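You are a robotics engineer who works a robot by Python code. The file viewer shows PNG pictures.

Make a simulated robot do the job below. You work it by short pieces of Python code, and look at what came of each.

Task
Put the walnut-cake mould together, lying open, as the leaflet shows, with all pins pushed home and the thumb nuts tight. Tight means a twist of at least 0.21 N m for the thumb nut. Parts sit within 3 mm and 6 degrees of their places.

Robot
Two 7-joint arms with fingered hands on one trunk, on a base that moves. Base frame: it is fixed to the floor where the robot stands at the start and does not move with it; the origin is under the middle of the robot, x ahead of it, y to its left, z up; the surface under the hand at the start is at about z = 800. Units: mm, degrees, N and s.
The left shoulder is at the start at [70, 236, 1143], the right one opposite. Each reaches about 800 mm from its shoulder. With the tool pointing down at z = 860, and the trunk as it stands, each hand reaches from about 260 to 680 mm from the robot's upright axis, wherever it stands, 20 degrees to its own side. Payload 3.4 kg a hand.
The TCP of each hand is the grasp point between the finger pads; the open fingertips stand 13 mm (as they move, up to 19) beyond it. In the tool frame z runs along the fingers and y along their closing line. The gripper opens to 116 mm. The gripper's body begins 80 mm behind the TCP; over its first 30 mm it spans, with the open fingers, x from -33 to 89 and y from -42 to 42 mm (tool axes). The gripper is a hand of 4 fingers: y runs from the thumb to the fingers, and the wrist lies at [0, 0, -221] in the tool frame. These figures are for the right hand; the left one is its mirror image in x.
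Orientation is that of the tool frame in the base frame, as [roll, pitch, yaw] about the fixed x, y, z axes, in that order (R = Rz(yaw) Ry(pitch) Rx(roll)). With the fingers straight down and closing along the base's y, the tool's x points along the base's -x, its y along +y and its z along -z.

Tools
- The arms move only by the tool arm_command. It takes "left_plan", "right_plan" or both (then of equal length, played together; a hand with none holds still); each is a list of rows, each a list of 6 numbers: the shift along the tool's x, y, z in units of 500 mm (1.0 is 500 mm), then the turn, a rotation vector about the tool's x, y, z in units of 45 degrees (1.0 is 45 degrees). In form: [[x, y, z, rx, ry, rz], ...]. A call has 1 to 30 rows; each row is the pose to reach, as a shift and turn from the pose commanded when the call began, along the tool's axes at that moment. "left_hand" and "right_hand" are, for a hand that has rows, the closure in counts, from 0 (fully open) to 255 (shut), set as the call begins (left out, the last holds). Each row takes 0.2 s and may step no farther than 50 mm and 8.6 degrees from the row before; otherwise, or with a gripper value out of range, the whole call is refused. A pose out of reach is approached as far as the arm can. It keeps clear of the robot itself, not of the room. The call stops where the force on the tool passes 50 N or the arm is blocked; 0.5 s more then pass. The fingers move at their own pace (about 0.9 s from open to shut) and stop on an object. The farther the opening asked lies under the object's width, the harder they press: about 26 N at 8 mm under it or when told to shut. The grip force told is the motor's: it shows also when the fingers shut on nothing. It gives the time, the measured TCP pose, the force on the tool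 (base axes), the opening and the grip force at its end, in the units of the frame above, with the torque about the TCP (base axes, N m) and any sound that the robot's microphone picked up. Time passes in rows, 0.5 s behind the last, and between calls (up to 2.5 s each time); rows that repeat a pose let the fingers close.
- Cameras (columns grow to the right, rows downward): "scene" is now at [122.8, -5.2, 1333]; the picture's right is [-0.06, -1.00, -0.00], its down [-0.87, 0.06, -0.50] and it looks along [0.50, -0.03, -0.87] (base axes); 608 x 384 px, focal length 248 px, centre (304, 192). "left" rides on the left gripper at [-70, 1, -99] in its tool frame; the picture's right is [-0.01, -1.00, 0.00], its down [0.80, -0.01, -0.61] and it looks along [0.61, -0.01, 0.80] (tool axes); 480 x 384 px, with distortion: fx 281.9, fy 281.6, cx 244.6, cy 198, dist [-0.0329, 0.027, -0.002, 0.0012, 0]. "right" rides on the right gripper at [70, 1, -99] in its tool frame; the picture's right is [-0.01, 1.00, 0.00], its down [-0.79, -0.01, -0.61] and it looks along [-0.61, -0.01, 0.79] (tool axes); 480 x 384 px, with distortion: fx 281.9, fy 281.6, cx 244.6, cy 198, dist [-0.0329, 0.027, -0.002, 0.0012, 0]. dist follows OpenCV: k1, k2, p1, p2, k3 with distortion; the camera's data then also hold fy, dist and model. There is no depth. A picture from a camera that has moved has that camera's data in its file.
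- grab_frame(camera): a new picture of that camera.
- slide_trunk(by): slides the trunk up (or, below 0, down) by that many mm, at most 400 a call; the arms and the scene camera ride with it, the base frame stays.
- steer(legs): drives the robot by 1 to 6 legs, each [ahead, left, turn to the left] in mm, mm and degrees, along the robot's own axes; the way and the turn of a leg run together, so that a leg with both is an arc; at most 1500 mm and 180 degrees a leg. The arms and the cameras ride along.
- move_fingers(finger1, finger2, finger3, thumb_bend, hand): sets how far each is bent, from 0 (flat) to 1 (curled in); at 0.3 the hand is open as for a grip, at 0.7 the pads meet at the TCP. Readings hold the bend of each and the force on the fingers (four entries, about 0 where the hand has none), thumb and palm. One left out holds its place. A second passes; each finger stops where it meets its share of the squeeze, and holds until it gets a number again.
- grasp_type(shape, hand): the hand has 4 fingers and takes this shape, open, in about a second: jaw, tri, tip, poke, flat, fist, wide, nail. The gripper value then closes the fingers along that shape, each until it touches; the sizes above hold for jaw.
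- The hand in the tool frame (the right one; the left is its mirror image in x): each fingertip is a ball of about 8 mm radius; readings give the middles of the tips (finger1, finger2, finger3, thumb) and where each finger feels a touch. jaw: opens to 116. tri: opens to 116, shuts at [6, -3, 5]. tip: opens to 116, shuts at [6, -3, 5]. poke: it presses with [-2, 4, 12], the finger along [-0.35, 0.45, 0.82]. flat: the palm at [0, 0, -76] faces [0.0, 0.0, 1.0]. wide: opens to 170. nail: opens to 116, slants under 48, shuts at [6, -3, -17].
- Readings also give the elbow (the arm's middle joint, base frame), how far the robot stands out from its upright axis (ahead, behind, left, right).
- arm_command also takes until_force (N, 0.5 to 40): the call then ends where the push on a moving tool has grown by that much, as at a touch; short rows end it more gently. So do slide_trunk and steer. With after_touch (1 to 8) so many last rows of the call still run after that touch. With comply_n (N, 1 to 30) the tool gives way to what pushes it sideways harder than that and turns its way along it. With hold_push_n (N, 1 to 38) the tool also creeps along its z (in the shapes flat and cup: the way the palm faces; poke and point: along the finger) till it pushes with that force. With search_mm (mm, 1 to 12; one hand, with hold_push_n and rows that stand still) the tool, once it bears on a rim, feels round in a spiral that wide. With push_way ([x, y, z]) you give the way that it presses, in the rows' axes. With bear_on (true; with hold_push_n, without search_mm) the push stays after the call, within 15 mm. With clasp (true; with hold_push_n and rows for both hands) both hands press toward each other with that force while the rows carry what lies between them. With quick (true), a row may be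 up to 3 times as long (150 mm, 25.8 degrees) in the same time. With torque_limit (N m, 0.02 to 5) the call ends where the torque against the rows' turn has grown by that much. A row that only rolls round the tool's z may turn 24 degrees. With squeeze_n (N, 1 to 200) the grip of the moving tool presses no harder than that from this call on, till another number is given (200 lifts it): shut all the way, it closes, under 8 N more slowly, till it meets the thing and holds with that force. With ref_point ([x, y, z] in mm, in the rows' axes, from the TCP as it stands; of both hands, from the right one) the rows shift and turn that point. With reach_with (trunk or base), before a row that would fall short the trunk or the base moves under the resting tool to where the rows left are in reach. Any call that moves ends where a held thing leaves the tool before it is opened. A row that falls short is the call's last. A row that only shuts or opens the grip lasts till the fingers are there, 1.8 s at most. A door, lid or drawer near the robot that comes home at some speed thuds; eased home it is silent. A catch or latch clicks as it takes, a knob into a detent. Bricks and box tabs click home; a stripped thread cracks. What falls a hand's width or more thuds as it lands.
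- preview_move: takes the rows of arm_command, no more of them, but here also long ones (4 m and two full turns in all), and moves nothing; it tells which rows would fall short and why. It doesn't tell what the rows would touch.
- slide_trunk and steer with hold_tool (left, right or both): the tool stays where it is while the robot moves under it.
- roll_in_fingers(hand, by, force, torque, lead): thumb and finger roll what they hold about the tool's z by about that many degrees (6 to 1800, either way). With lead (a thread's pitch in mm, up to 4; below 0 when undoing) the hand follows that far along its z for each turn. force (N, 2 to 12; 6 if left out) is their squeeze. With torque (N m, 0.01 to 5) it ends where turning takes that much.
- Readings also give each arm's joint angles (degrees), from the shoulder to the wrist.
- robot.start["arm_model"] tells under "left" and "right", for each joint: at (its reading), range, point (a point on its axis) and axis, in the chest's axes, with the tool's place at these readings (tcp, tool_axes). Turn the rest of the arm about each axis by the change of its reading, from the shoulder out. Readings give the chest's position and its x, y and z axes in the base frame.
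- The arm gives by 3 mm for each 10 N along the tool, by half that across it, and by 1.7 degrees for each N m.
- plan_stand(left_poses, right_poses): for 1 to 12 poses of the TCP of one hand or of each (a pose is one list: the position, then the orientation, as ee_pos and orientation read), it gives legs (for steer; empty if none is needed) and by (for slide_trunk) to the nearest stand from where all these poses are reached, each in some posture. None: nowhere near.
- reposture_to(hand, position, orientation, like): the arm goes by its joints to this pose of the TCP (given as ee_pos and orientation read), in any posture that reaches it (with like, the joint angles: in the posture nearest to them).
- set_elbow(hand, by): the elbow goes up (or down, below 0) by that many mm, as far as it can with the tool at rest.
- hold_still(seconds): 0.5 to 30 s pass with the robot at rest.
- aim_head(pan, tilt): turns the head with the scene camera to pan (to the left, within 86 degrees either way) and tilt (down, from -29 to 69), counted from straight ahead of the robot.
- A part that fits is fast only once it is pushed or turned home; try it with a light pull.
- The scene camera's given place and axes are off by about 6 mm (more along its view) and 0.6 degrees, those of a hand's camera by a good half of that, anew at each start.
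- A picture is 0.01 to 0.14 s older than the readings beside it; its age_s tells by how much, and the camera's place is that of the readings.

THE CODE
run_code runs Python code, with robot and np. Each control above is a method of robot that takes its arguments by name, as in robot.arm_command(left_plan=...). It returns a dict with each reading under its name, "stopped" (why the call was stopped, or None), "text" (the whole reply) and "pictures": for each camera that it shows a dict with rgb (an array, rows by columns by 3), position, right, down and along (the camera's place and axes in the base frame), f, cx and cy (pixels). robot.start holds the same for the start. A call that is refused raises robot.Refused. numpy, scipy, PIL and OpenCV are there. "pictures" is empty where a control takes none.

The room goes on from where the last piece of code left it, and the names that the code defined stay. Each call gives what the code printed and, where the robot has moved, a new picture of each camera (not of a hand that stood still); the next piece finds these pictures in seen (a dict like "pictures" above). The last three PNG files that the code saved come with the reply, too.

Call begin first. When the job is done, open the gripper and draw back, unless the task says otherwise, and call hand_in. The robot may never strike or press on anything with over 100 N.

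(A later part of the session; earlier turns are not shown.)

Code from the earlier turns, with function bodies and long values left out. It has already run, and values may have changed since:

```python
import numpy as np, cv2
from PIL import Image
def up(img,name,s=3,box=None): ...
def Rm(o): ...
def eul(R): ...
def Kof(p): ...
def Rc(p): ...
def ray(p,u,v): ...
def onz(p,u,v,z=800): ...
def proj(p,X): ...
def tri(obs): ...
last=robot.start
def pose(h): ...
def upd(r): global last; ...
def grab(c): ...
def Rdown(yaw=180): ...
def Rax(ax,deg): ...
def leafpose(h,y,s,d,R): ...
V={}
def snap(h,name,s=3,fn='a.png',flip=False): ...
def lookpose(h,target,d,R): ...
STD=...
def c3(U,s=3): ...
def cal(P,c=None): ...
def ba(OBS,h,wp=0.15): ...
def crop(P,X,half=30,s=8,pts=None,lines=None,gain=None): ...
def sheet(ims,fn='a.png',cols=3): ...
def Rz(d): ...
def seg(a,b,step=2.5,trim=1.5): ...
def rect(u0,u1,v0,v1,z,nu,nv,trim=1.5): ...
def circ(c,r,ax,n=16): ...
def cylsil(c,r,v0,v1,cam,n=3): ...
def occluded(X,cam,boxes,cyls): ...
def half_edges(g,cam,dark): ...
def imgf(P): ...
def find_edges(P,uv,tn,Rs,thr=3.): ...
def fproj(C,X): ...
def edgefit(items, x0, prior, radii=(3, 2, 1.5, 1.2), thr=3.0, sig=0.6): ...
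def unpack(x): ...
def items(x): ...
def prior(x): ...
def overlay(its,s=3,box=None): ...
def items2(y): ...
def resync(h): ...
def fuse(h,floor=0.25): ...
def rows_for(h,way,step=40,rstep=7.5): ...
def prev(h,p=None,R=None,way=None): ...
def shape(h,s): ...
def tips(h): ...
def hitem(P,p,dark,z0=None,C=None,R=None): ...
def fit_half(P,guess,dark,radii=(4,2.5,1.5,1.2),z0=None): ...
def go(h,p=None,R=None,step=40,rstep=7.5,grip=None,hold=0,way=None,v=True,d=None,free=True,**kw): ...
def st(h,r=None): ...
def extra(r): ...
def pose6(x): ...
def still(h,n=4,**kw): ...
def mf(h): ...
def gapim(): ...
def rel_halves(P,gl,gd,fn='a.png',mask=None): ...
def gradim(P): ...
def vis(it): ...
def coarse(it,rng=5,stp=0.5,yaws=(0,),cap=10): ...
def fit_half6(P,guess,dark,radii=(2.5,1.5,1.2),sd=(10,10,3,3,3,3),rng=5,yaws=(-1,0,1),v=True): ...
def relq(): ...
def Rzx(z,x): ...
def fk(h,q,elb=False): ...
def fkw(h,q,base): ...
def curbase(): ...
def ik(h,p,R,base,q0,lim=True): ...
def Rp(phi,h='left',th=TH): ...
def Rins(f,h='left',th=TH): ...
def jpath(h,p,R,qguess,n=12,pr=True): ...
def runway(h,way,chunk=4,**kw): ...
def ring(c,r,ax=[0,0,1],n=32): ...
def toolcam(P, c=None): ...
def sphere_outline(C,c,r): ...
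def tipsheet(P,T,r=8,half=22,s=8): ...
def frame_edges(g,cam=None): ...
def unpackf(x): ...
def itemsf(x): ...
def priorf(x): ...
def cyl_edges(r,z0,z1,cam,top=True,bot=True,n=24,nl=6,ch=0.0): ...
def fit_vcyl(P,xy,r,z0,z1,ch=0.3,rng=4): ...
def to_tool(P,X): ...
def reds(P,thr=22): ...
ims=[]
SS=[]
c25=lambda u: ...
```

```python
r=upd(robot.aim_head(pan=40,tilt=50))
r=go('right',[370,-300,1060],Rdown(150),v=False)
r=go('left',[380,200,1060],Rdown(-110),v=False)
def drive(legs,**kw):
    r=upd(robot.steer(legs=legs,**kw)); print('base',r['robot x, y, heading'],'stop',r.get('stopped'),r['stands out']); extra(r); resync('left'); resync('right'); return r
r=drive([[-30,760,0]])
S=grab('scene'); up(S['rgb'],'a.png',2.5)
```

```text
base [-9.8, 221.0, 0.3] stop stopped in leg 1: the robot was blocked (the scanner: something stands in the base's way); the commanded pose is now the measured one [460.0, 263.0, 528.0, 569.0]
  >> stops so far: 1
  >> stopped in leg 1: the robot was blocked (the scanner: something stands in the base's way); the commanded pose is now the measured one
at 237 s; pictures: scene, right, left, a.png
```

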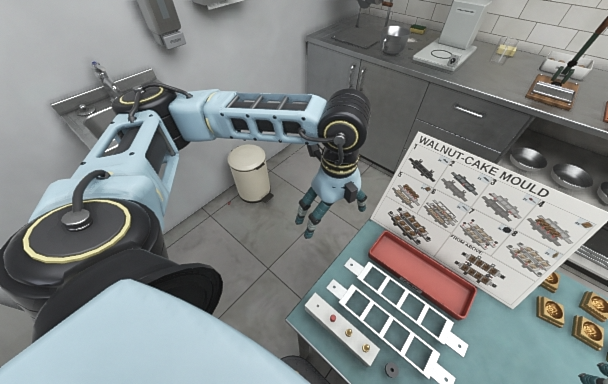

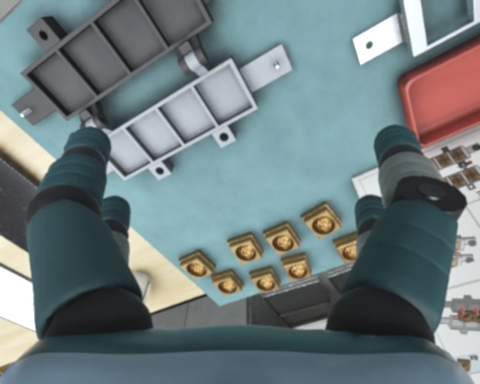

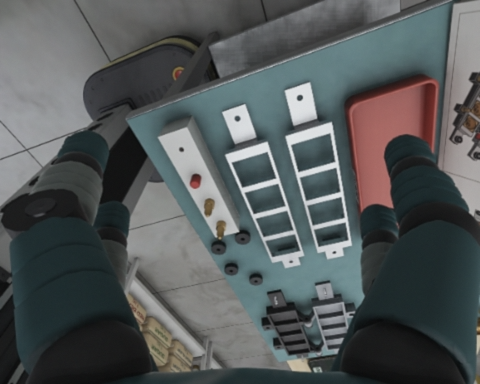

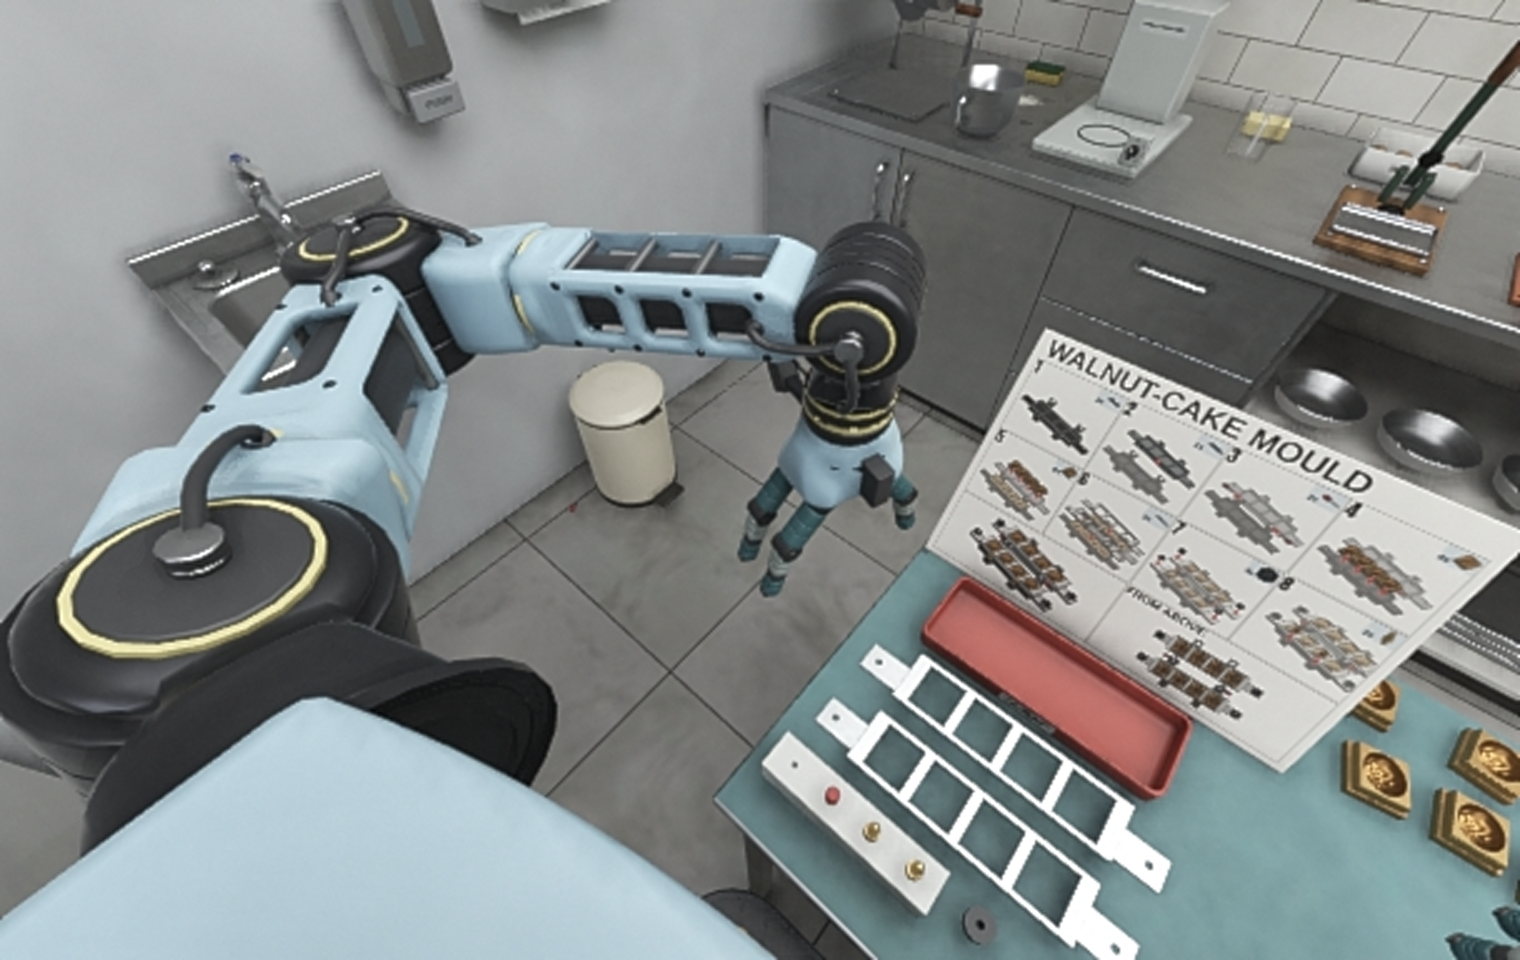

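```python
r=drive([[-130,0,0],[0,480,0]])
if not r.get('stopped'): r=drive([[230,150,0]])
S=grab('scene'); up(S['rgb'],'a.png',2.5)
```

```text
base [-142.4, 696.7, 0.9] stop None [460.0, 263.0, 526.0, 571.0]
  >> stops so far: 1
base [84.9, 854.8, 1.0] stop None [459.0, 263.0, 528.0, 569.0]
  >> stops so far: 1
at 244 s; pictures: scene, right, left, a.png
```

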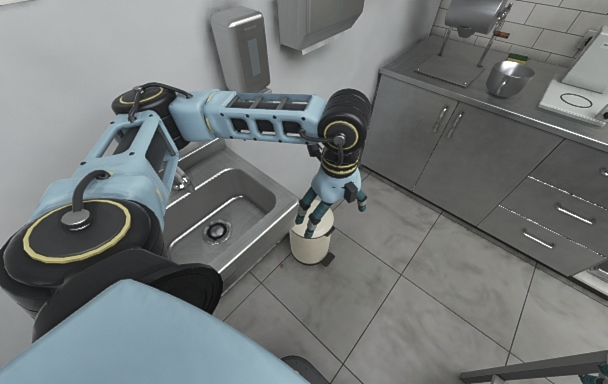

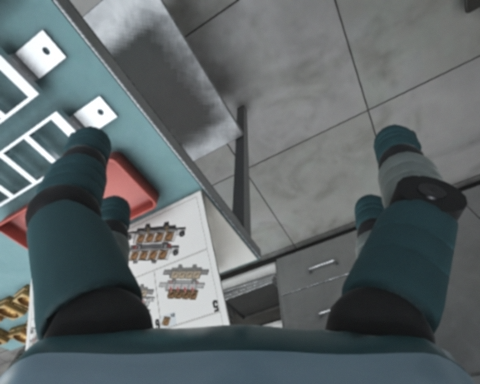

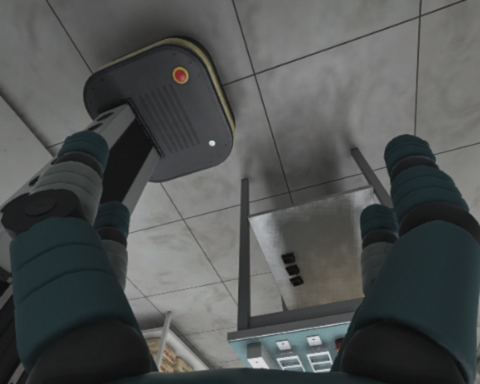

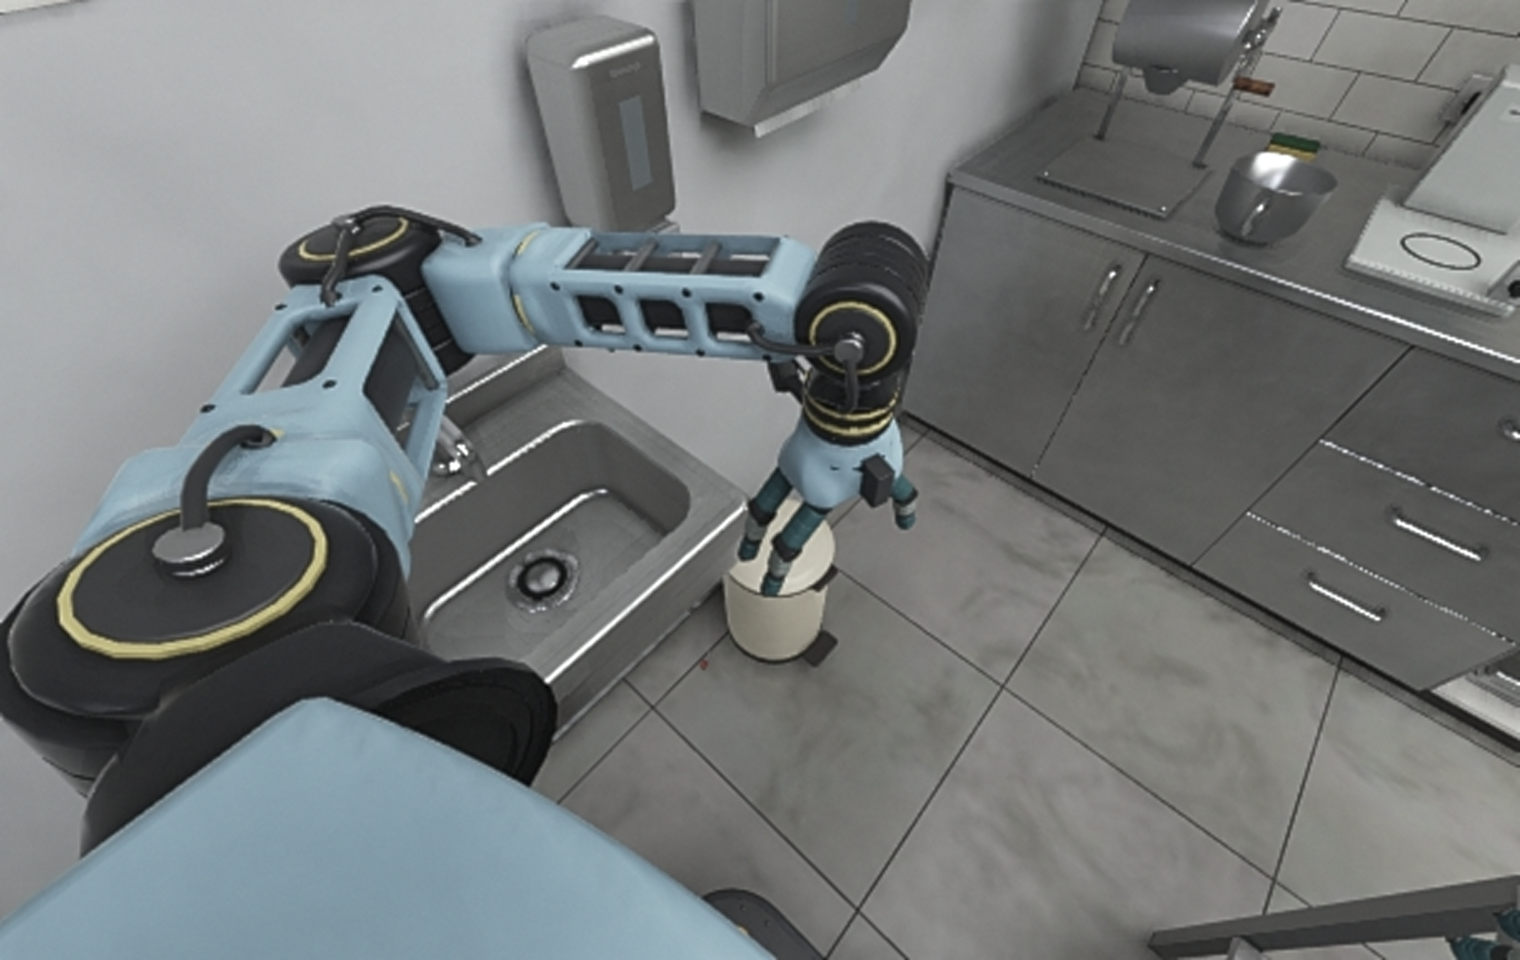

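```python
print(tri([(SS[0],*c25((616,322))),(SS[1],*c25((950,453))),(S,*c25((748,503)))]))
for n,u,z in [('pin',(704,664),6),('bin front',(775,660),0),('bin left',(728,625),20),('bin right',(823,625),20),('pedal',(815,665),15),('wall',(905,415),0),('wall2',(560,745),0),('leg',(1160,945),0)]:
    print(n,onz(S,*c25(u),z))
print(last['left_elbow'],last['right_elbow'],last['left_ee_pos'],last['right_ee_pos'],last['trunk travel left (down, up)'])
```

```text
(array([ 526.6 , 1199.47,  927.97]), [[-1.2, 1.5], [-0.2, -0.4], [2.3, -2.5]])
pin [ 588.62 1431.69    6.  ]
bin front [ 714.63 1306.09    0.  ]
bin left [ 700.88 1453.37   20.  ]
bin right [ 861.22 1268.02   20.  ]
pedal [ 764.28 1218.76   15.  ]
wall [1680.56 1536.31    0.  ]
wall2 [ 233.2  1548.41    0.  ]
leg [758.71 377.84   0.  ]
[302.6, 1318.7, 1249.0] [230.6, 351.1, 1275.4] [461.9, 1057.9, 1059.6] [460.1, 557.3, 1059.9] [-788.0, 152.0]
at 244 s; pictures: none, as the robot has not moved
```

```python
def base(): return np.array(last['robot x, y, heading'],float)
def drive_to(x,y,hd=None):
    b=base(); legs=[]
    d=Rz(b[2]).T@np.array([x-b[0],y-b[1],0])
    if np.linalg.norm(d)>3: legs.append([float(d[0]),float(d[1]),0])
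    if hd is not None and abs(hd-b[2])>0.7: legs.append([0,0,float(hd-b[2])])
    if legs: return drive(legs)
r=drive_to(150,780,90)
if not r.get('stopped'): r=drive_to(740,760)
r=upd(robot.aim_head(pan=10,tilt=55))
S=grab('scene'); up(S['rgb'],'a.png',2.5)
print(last['left_elbow'],last['right_elbow'],last['left_ee_pos'],last['right_ee_pos'])
```

```text
base [148.9, 778.8, 89.2] stop None [460.0, 263.0, 528.0, 568.0]
  >> stops so far: 1
base [752.9, 758.3, 89.4] stop None [460.0, 263.0, 529.0, 567.0]
  >> stops so far: 1
[293.2, 988.1, 1248.1] [1255.0, 890.8, 1272.4] [557.1, 1141.3, 1059.8] [1057.1, 1125.0, 1060.3]
at 254 s; pictures: scene, right, left, a.png
```

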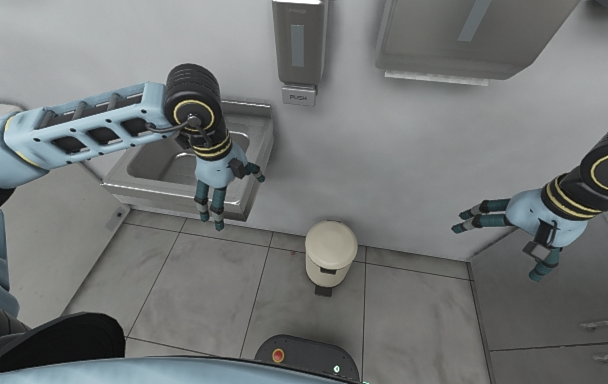

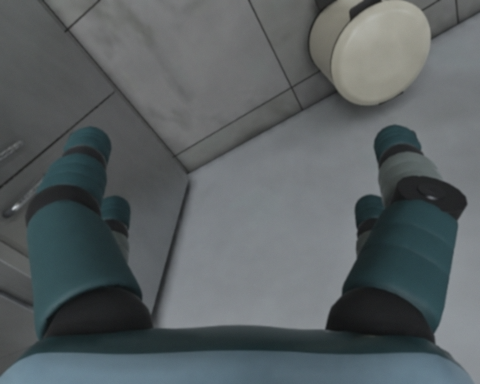

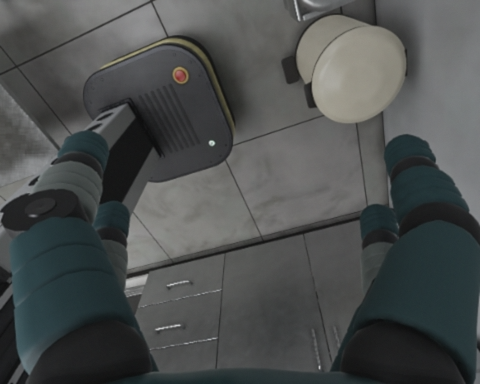

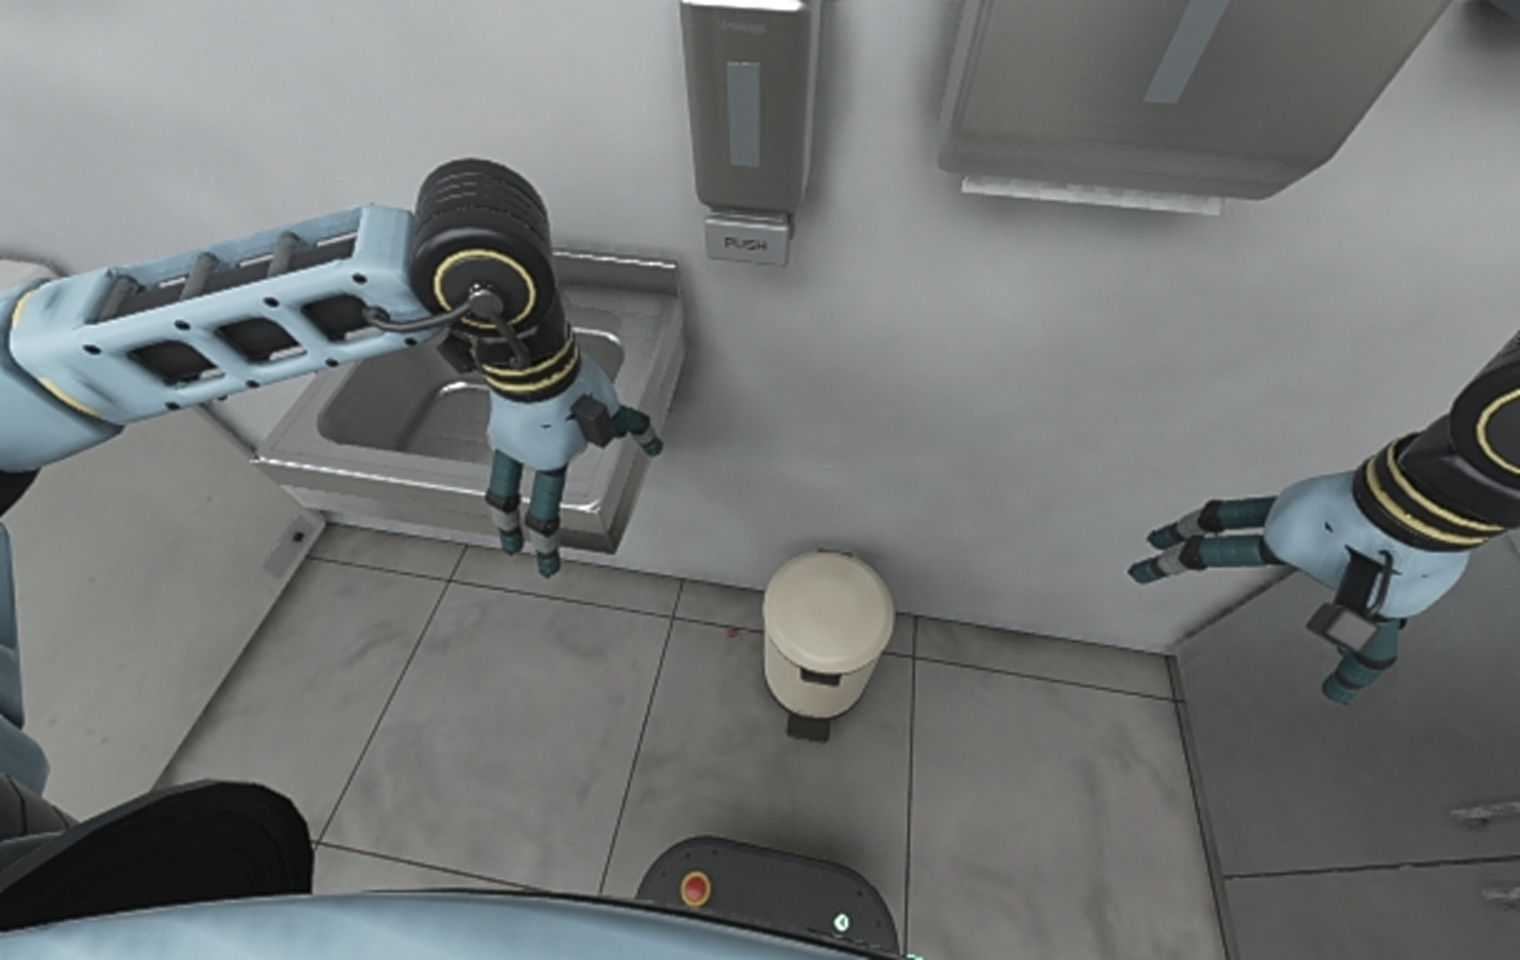

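```python
r=go('left',[650,1120,1080],Rdown(0),v=False)
r=go('right',[1100,1070,1090],v=False)
print(last['left_elbow'],last['right_elbow'])
def trunk(by,**kw):
    r=upd(robot.slide_trunk(by=by,**kw)); print('trunk',r['chest position'],r.get('stopped'),r['trunk travel left (down, up)']); resync('left'); resync('right'); return r
r=trunk(-390,until_force=10)
if not r.get('stopped'): r=trunk(-380,until_force=10)
r=upd(robot.aim_head(pan=15,tilt=35))
S=grab('scene'); up(S['rgb'],'a.png',2.5)
print(last['left_elbow'],last['right_elbow'],last['left_ee_pos'],last['right_ee_pos'],S['position'])
```

```text
[357.2, 1053.8, 1238.4] [1264.8, 809.5, 1292.8]
trunk [751.5, 759.6, 891.7] None [-398.0, 542.0]
trunk [753.2, 760.4, 511.5] None [-18.0, 922.0]
[359.3, 1053.9, 474.0] [1260.4, 806.7, 524.2] [651.3, 1119.1, 310.1] [1100.4, 1068.0, 321.9] [730.4 900.1 737. ]
at 307 s; pictures: scene, right, left, a.png
```

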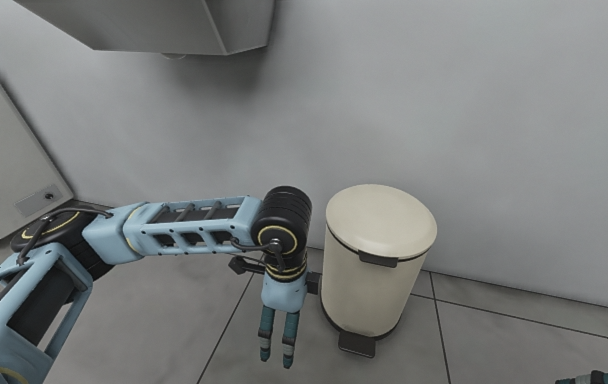

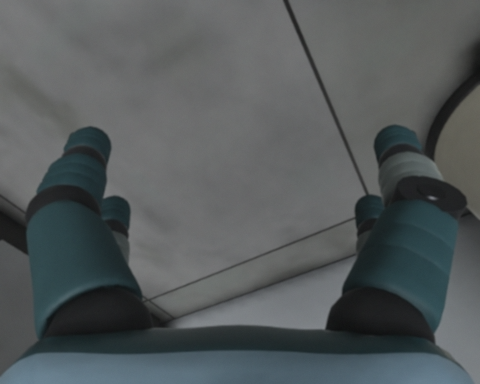

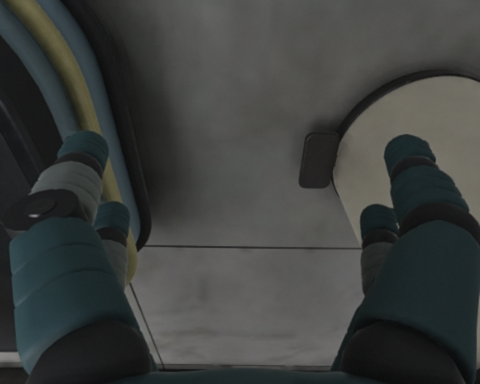

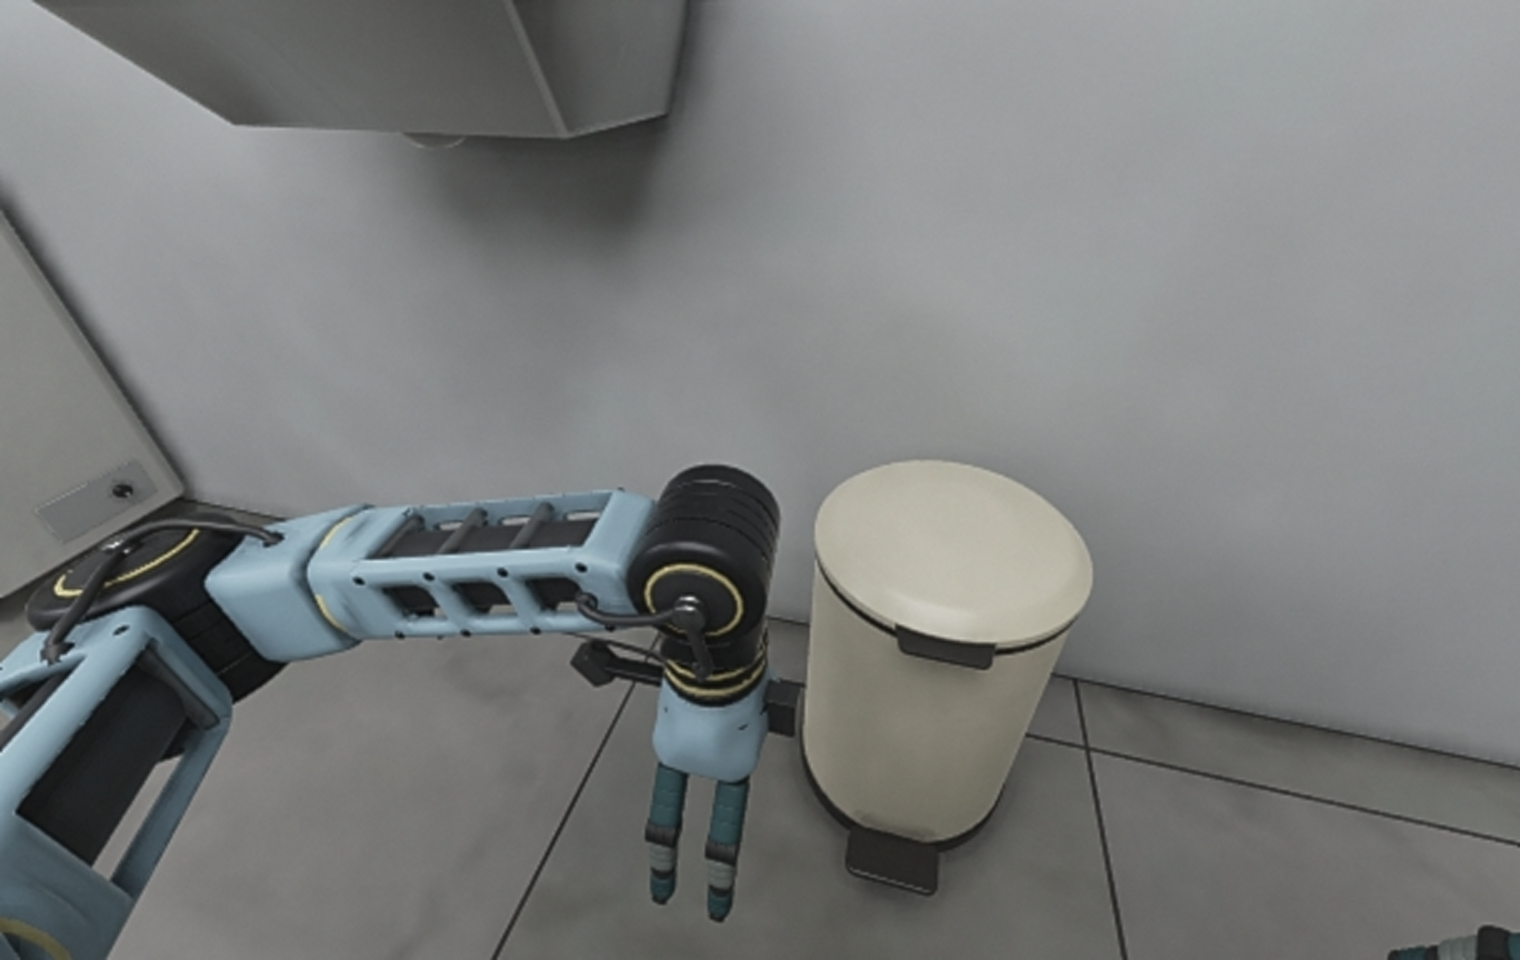

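```python
r=upd(robot.aim_head(pan=5,tilt=55))
r=drive_to(580,800,80)
if not r.get('stopped'): r=drive_to(580,925)
print(last['left_elbow'],last['left_ee_pos'],last['left_orientation'],last['left_joint angles'])
r=go('left',[520,1370,200],Rdown(20),step=20,until_force=5)
P=snap('left','F1',fn='a.png')
```

```text
base [577.6, 803.1, 79.3] stop None [435.0, 263.0, 464.0, 577.0]
  >> stops so far: 1
base [580.4, 919.1, 79.3] stop None [435.0, 263.0, 465.0, 577.0]
  >> stops so far: 1
[241.9, 1279.7, 472.8] [541.5, 1294.7, 309.3] [180.0, -0.1, -9.6] [77.9, 41.8, -74.0, 125.5, -92.8, 101.6, 83.1]
l t 317.6 pos [ 519.4 1370.9  202.1] ori [179.9   0.4  20. ] F [-0.2, -0.5, -0.3] M [-0.01, 0.02, -0.02] gap 115.8 ff 0.1
  >> stops so far: 1
at 318 s; pictures: scene, right, left, a.png
```

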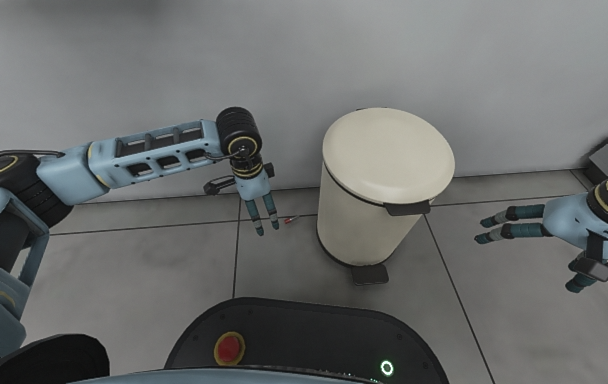

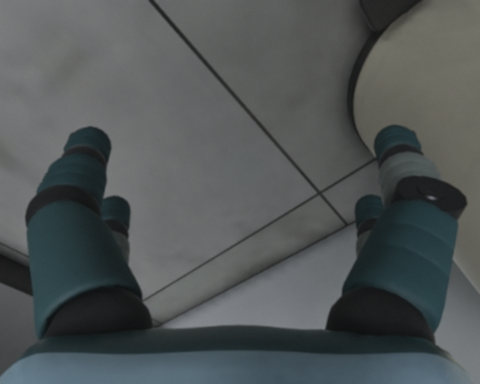

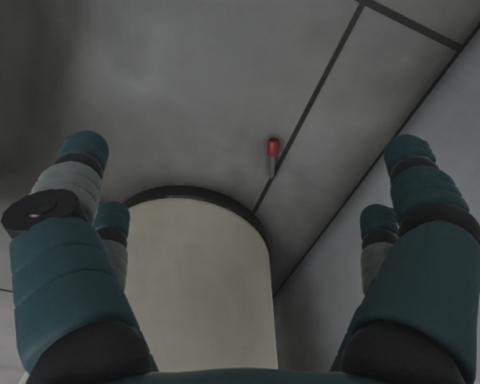

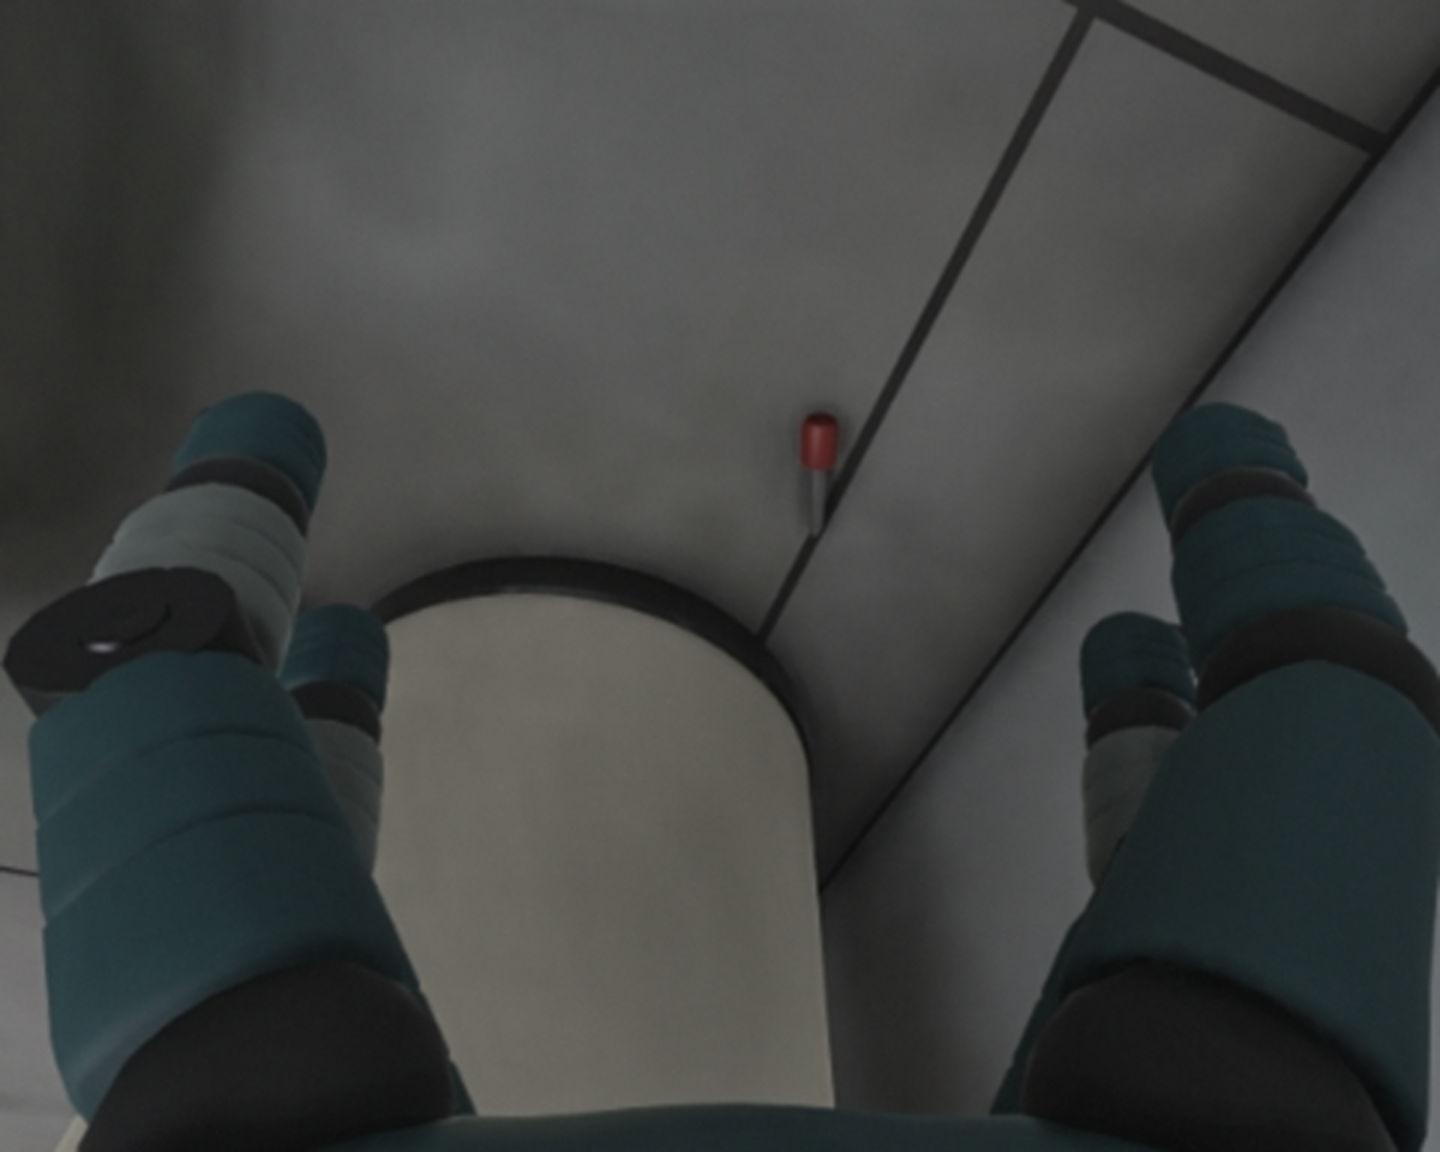

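```python
STD|={'stops so far','left_mean force','right_mean force'}
C=cal(P); hc=onz(C,*c3((819,441)),6.5); tp=onz(C,*c3((815,533)),3); print(hc,tp,np.linalg.norm(hc-tp))
print(onz(C,*c3((600,560)),10),onz(C,*c3((1100,510)),0))
yawp=np.degrees(np.arctan2(*(tp-hc)[1::-1])); print(yawp)
shape('left','nail')
Rf=Rdown(yawp)
r=go('left',hc-Rf@[19,0,0]+[0,0,90]-Rf@[30,0,0],Rf,grip=195,step=20,hold=4,until_force=5)
P=snap('left','F2',fn=None); print(tips('left'),last['left_joint angles'])
Image.fromarray(crop(P,hc,50,9,pts=[hc,tp],gain=0.7)).save('a.png')
```

```text
[ 579.29 1425.93    6.5 ] [ 620.57 1442.88    3.  ] 44.75646877191751
[ 661.41 1361.41   10.  ] [ 569.28 1550.35    0.  ]
22.320488364145618
l t 324.0 pos [ 534.4 1405.8   96.5] ori [179.9  -0.4  22.5] F [0.3, 0.1, 0.1] M [-0.05, -0.02, 0.02] gap 27.7 ff 0.0
[[-18.8  21.4 -18. ]
 [ 19.5  21.9 -17.7]
 [ 19.5 -21.7 -16.8]
 [-19.2 -21.6 -18.3]] [60.0, 34.3, -84.5, 88.9, -114.7, 77.9, 89.1]
at 324 s; pictures: scene, left, a.png
```

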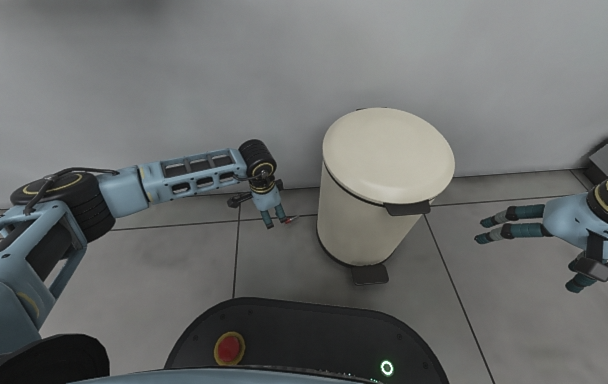

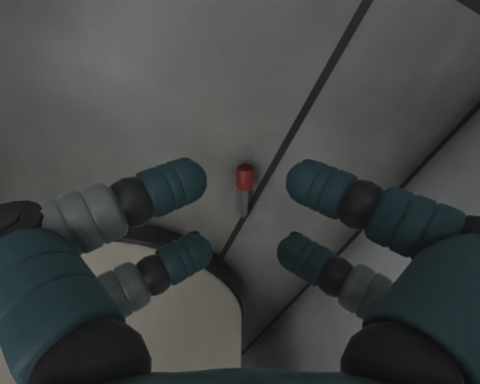

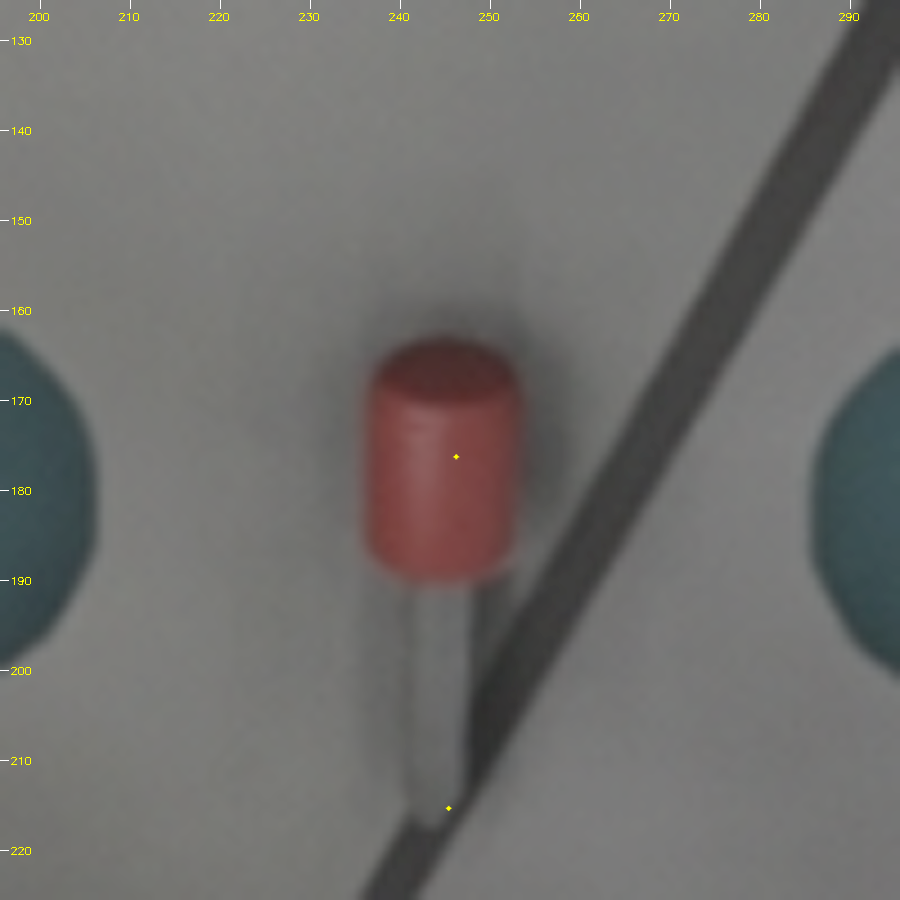

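```python
C=cal(P); hc=onz(C,244.7,177,6.7); tp=onz(C,243.7,216.5,2.5); print(hc,tp,np.linalg.norm(hc-tp))
yawp=np.degrees(np.arctan2(*(tp-hc)[1::-1])); print(yawp); Rf=Rdown(yawp)
pf=hc-Rf@[19,0,0]
r=go('left',[pf[0],pf[1],25],Rf,step=10,until_force=4)
r=go('left',[pf[0],pf[1],2],Rf,step=4,until_force=3)
P=snap('left','F3',fn=None); print(last['left_joint angles'])
Image.fromarray(crop(P,hc,60,8,pts=[hc,tp],gain=0.7)).save('a.png')
```

```text
[ 580.3  1425.06    6.7 ] [ 622.9  1442.23    2.5 ] 46.12249363459807
21.95888488108875
l t 328.3 pos [ 562.2 1418.8   24.4] ori [-179.9    0.    21.9] F [-0.6, -0.5, -0.7] M [-0.04, 0.03, -0.02] gap 27.7 ff 0.1
l t 329.9 pos [ 563.7 1419.6    1.9] ori [-180.     0.1   21.9] F [0.4, 0.2, 0.4] M [-0.03, 0.0, 0.0] gap 27.7 ff 0.0
[53.8, 19.6, -87.3, 64.3, -118.0, 67.3, 82.1]
at 330 s; pictures: scene, left, a.png
```

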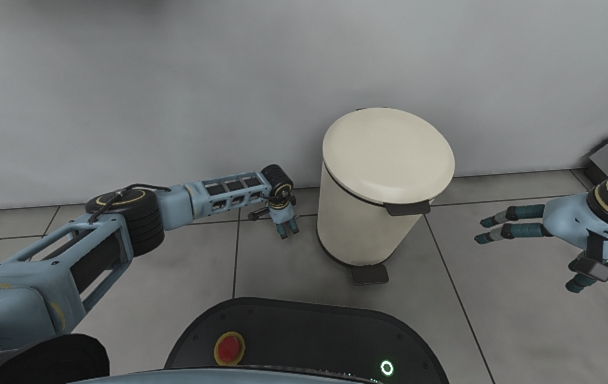

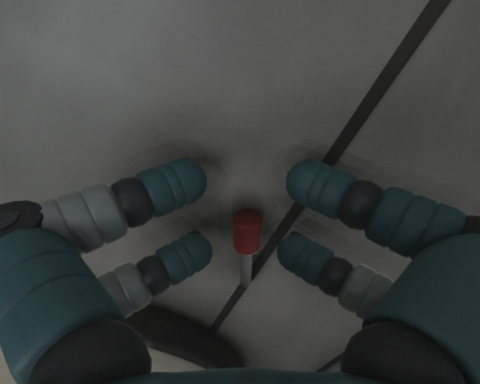

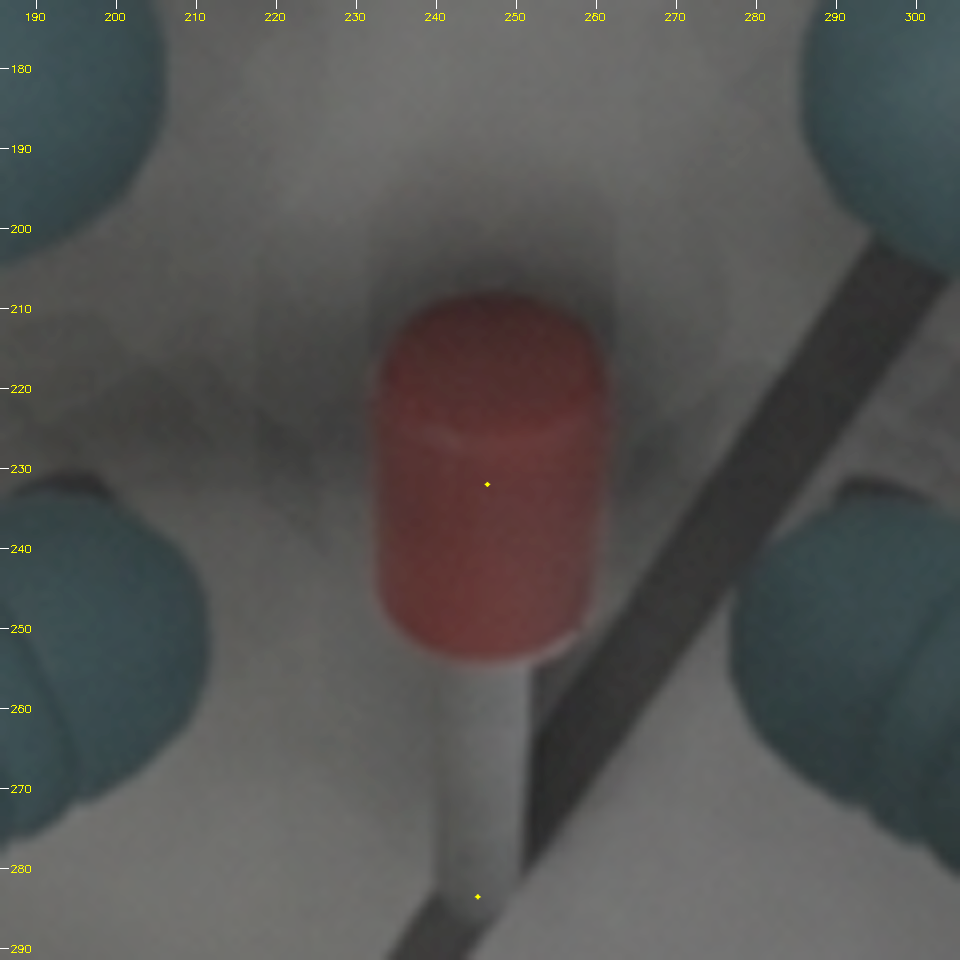

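```python
r=go('left',d=Rf@[0,-0.9,6],step=3,v=False)
r=go('left',d=[0,0,-10],step=1.5,until_force=2.5)
P=snap('left','F4',fn=None); im1=crop(P,[245,255],55,6,gain=0.7)
r=upd(robot.arm_command(left_plan=[[0]*6]*4,hold_push_n=3)); st('left')
r=upd(robot.arm_command(left_plan=[[0]*6]*10,left_hand=255,squeeze_n=5,hold_push_n=3)); st('left'); resync('left')
print(tips('left'),r['left_finger forces'])
P=snap('left','F5',fn=None); im2=crop(P,[245,255],55,6,gain=0.7)
sheet([im1,im2],cols=2)
```

```text
l t 332.4 pos [ 563.4 1420.6   -8.9] ori [-179.9    0.    21.9] F [0.4, -0.1, 1.0] M [-0.01, -0.03, -0.01] gap 28.0 ff 0.2
  >> left_touch: [-, [19.6, 20.1, -8.0], -, -]
  >> stopped in row 6 (left hand): force reached
l t 333.6 pos [ 563.6 1420.3   -8.8] ori [179.9  -0.2  21.9] F [0.2, -1.3, 2.1] M [0.01, -0.09, -0.04] gap 28.0 ff 0.1
  >> left_touch: [-, [18.3, 19.0, -8.2], -, -]
l t 336.8 pos [ 563.5 1420.8   -9.4] ori [-180.    -0.2   21.9] F [-0.5, -0.4, 3.8] M [0.01, -0.05, 0.0] gap 1.7 ff 4.9
  >> left_touch: [-, [17.9, 7.4, -14.5], [17.6, -7.4, -16.8], -]
[[-19.1   7.5 -18.3]
 [ 18.9  12.3 -18.7]
 [ 19.5 -12.5 -17.6]
 [-19.8  -5.7 -17.7]] [0.0, 6.2, 5.8, 0.1, 0.1, 0.0]
at 337 s; pictures: scene, left, a.png
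```

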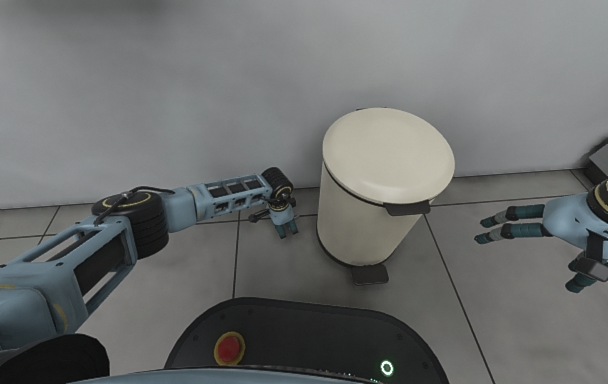

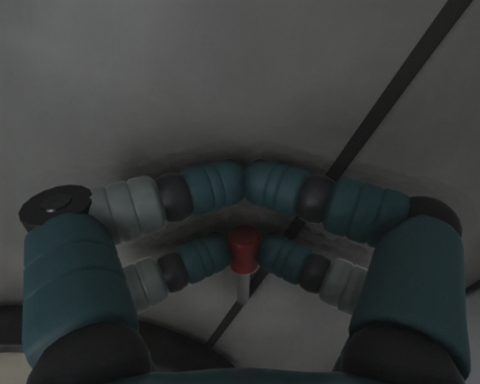

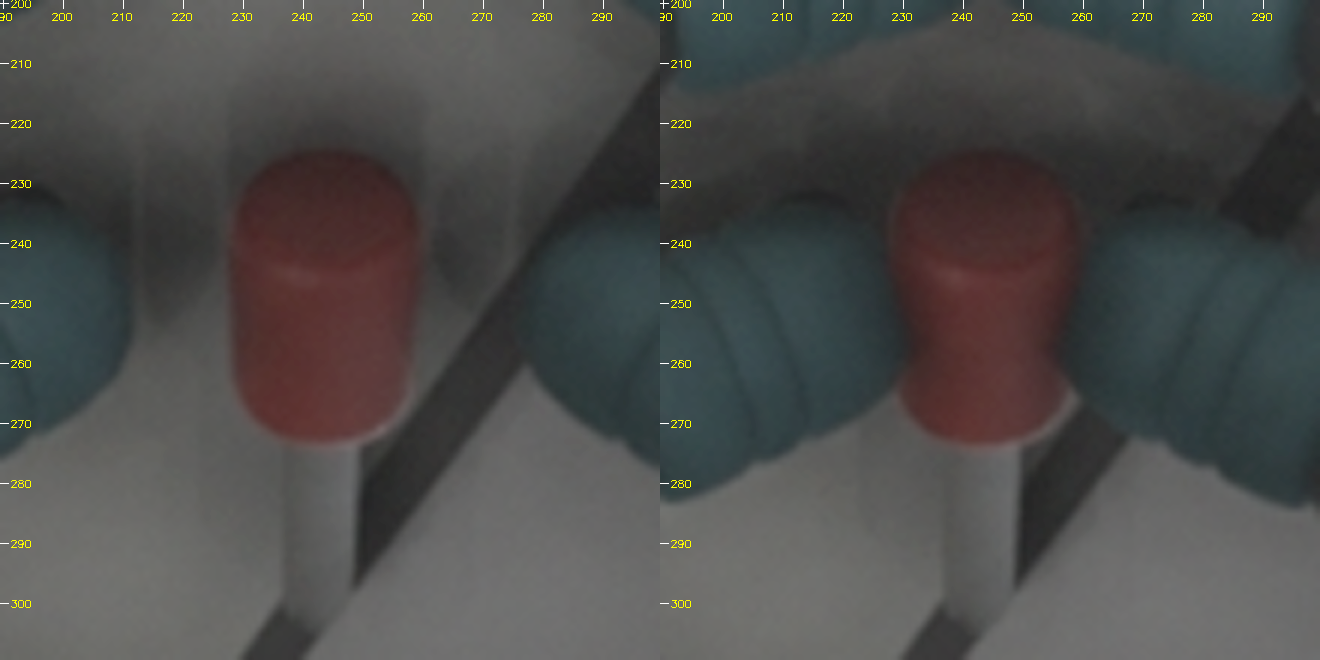

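```python
def redc(P,box=(215,190,275,290)):
    im=P['rgb'][box[1]:box[3],box[0]:box[2]].astype(float); m=(im[...,0]>1.3*im[...,1]+3)&(im[...,0]>1.3*im[...,2]+3)
    if m.sum()<20: return None
    ys,xs=np.nonzero(m); return np.round([xs.mean()+box[0],ys.mean()+box[1],m.sum(),ys.min()+box[1],ys.max()+box[1]],2)
print(redc(P))
r=go('left',d=[0,0,8],step=4)
ims=[]
for i in range(4):
    P=snap('left','F6',fn=None); ims.append(crop(P,[245,260],55,4,gain=0.7)); print(last['t'],redc(P),last.get('left_touch'),last['left_finger forces'])
    if i<3: upd(robot.hold_still(seconds=6))
sheet(ims,cols=4)
```

```text
[ 243.52  249.26 1215.    226.    274.  ]
l t 337.9 pos [ 563.2 1420.2   -0.5] ori [-180.    -0.1   22. ] F [0.3, 0.4, -0.3] M [-0.02, 0.03, 0.0] gap 1.5 ff 4.8
  >> left_touch: [-, [19.1, 6.9, -16.0], [19.3, -7.2, -17.4], -]
337.9 [ 243.65  247.57 1224.    224.    272.  ] [None, [19.1, 6.9, -16.0], [19.3, -7.2, -17.4], None] [0.0, 4.5, 4.6, 0.0, 0.0, 0.0]
343.9 [ 243.65  247.57 1227.    225.    272.  ] [None, [19.2, 7.1, -16.5], [18.7, -7.5, -16.6], None] [0.1, 4.5, 4.6, 0.0, 0.0, 0.0]
349.9 [ 243.62  247.61 1220.    225.    272.  ] [None, [19.0, 6.9, -16.4], [18.7, -6.7, -17.1], None] [0.0, 4.5, 4.6, 0.0, 0.0, 0.1]
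355.9 [ 243.65  247.57 1220.    224.    272.  ] [None, [18.6, 5.8, -16.4], [19.3, -7.3, -16.6], None] [0.1, 4.5, 4.6, 0.0, 0.0, 0.0]
at 356 s; pictures: scene, left, a.png
```

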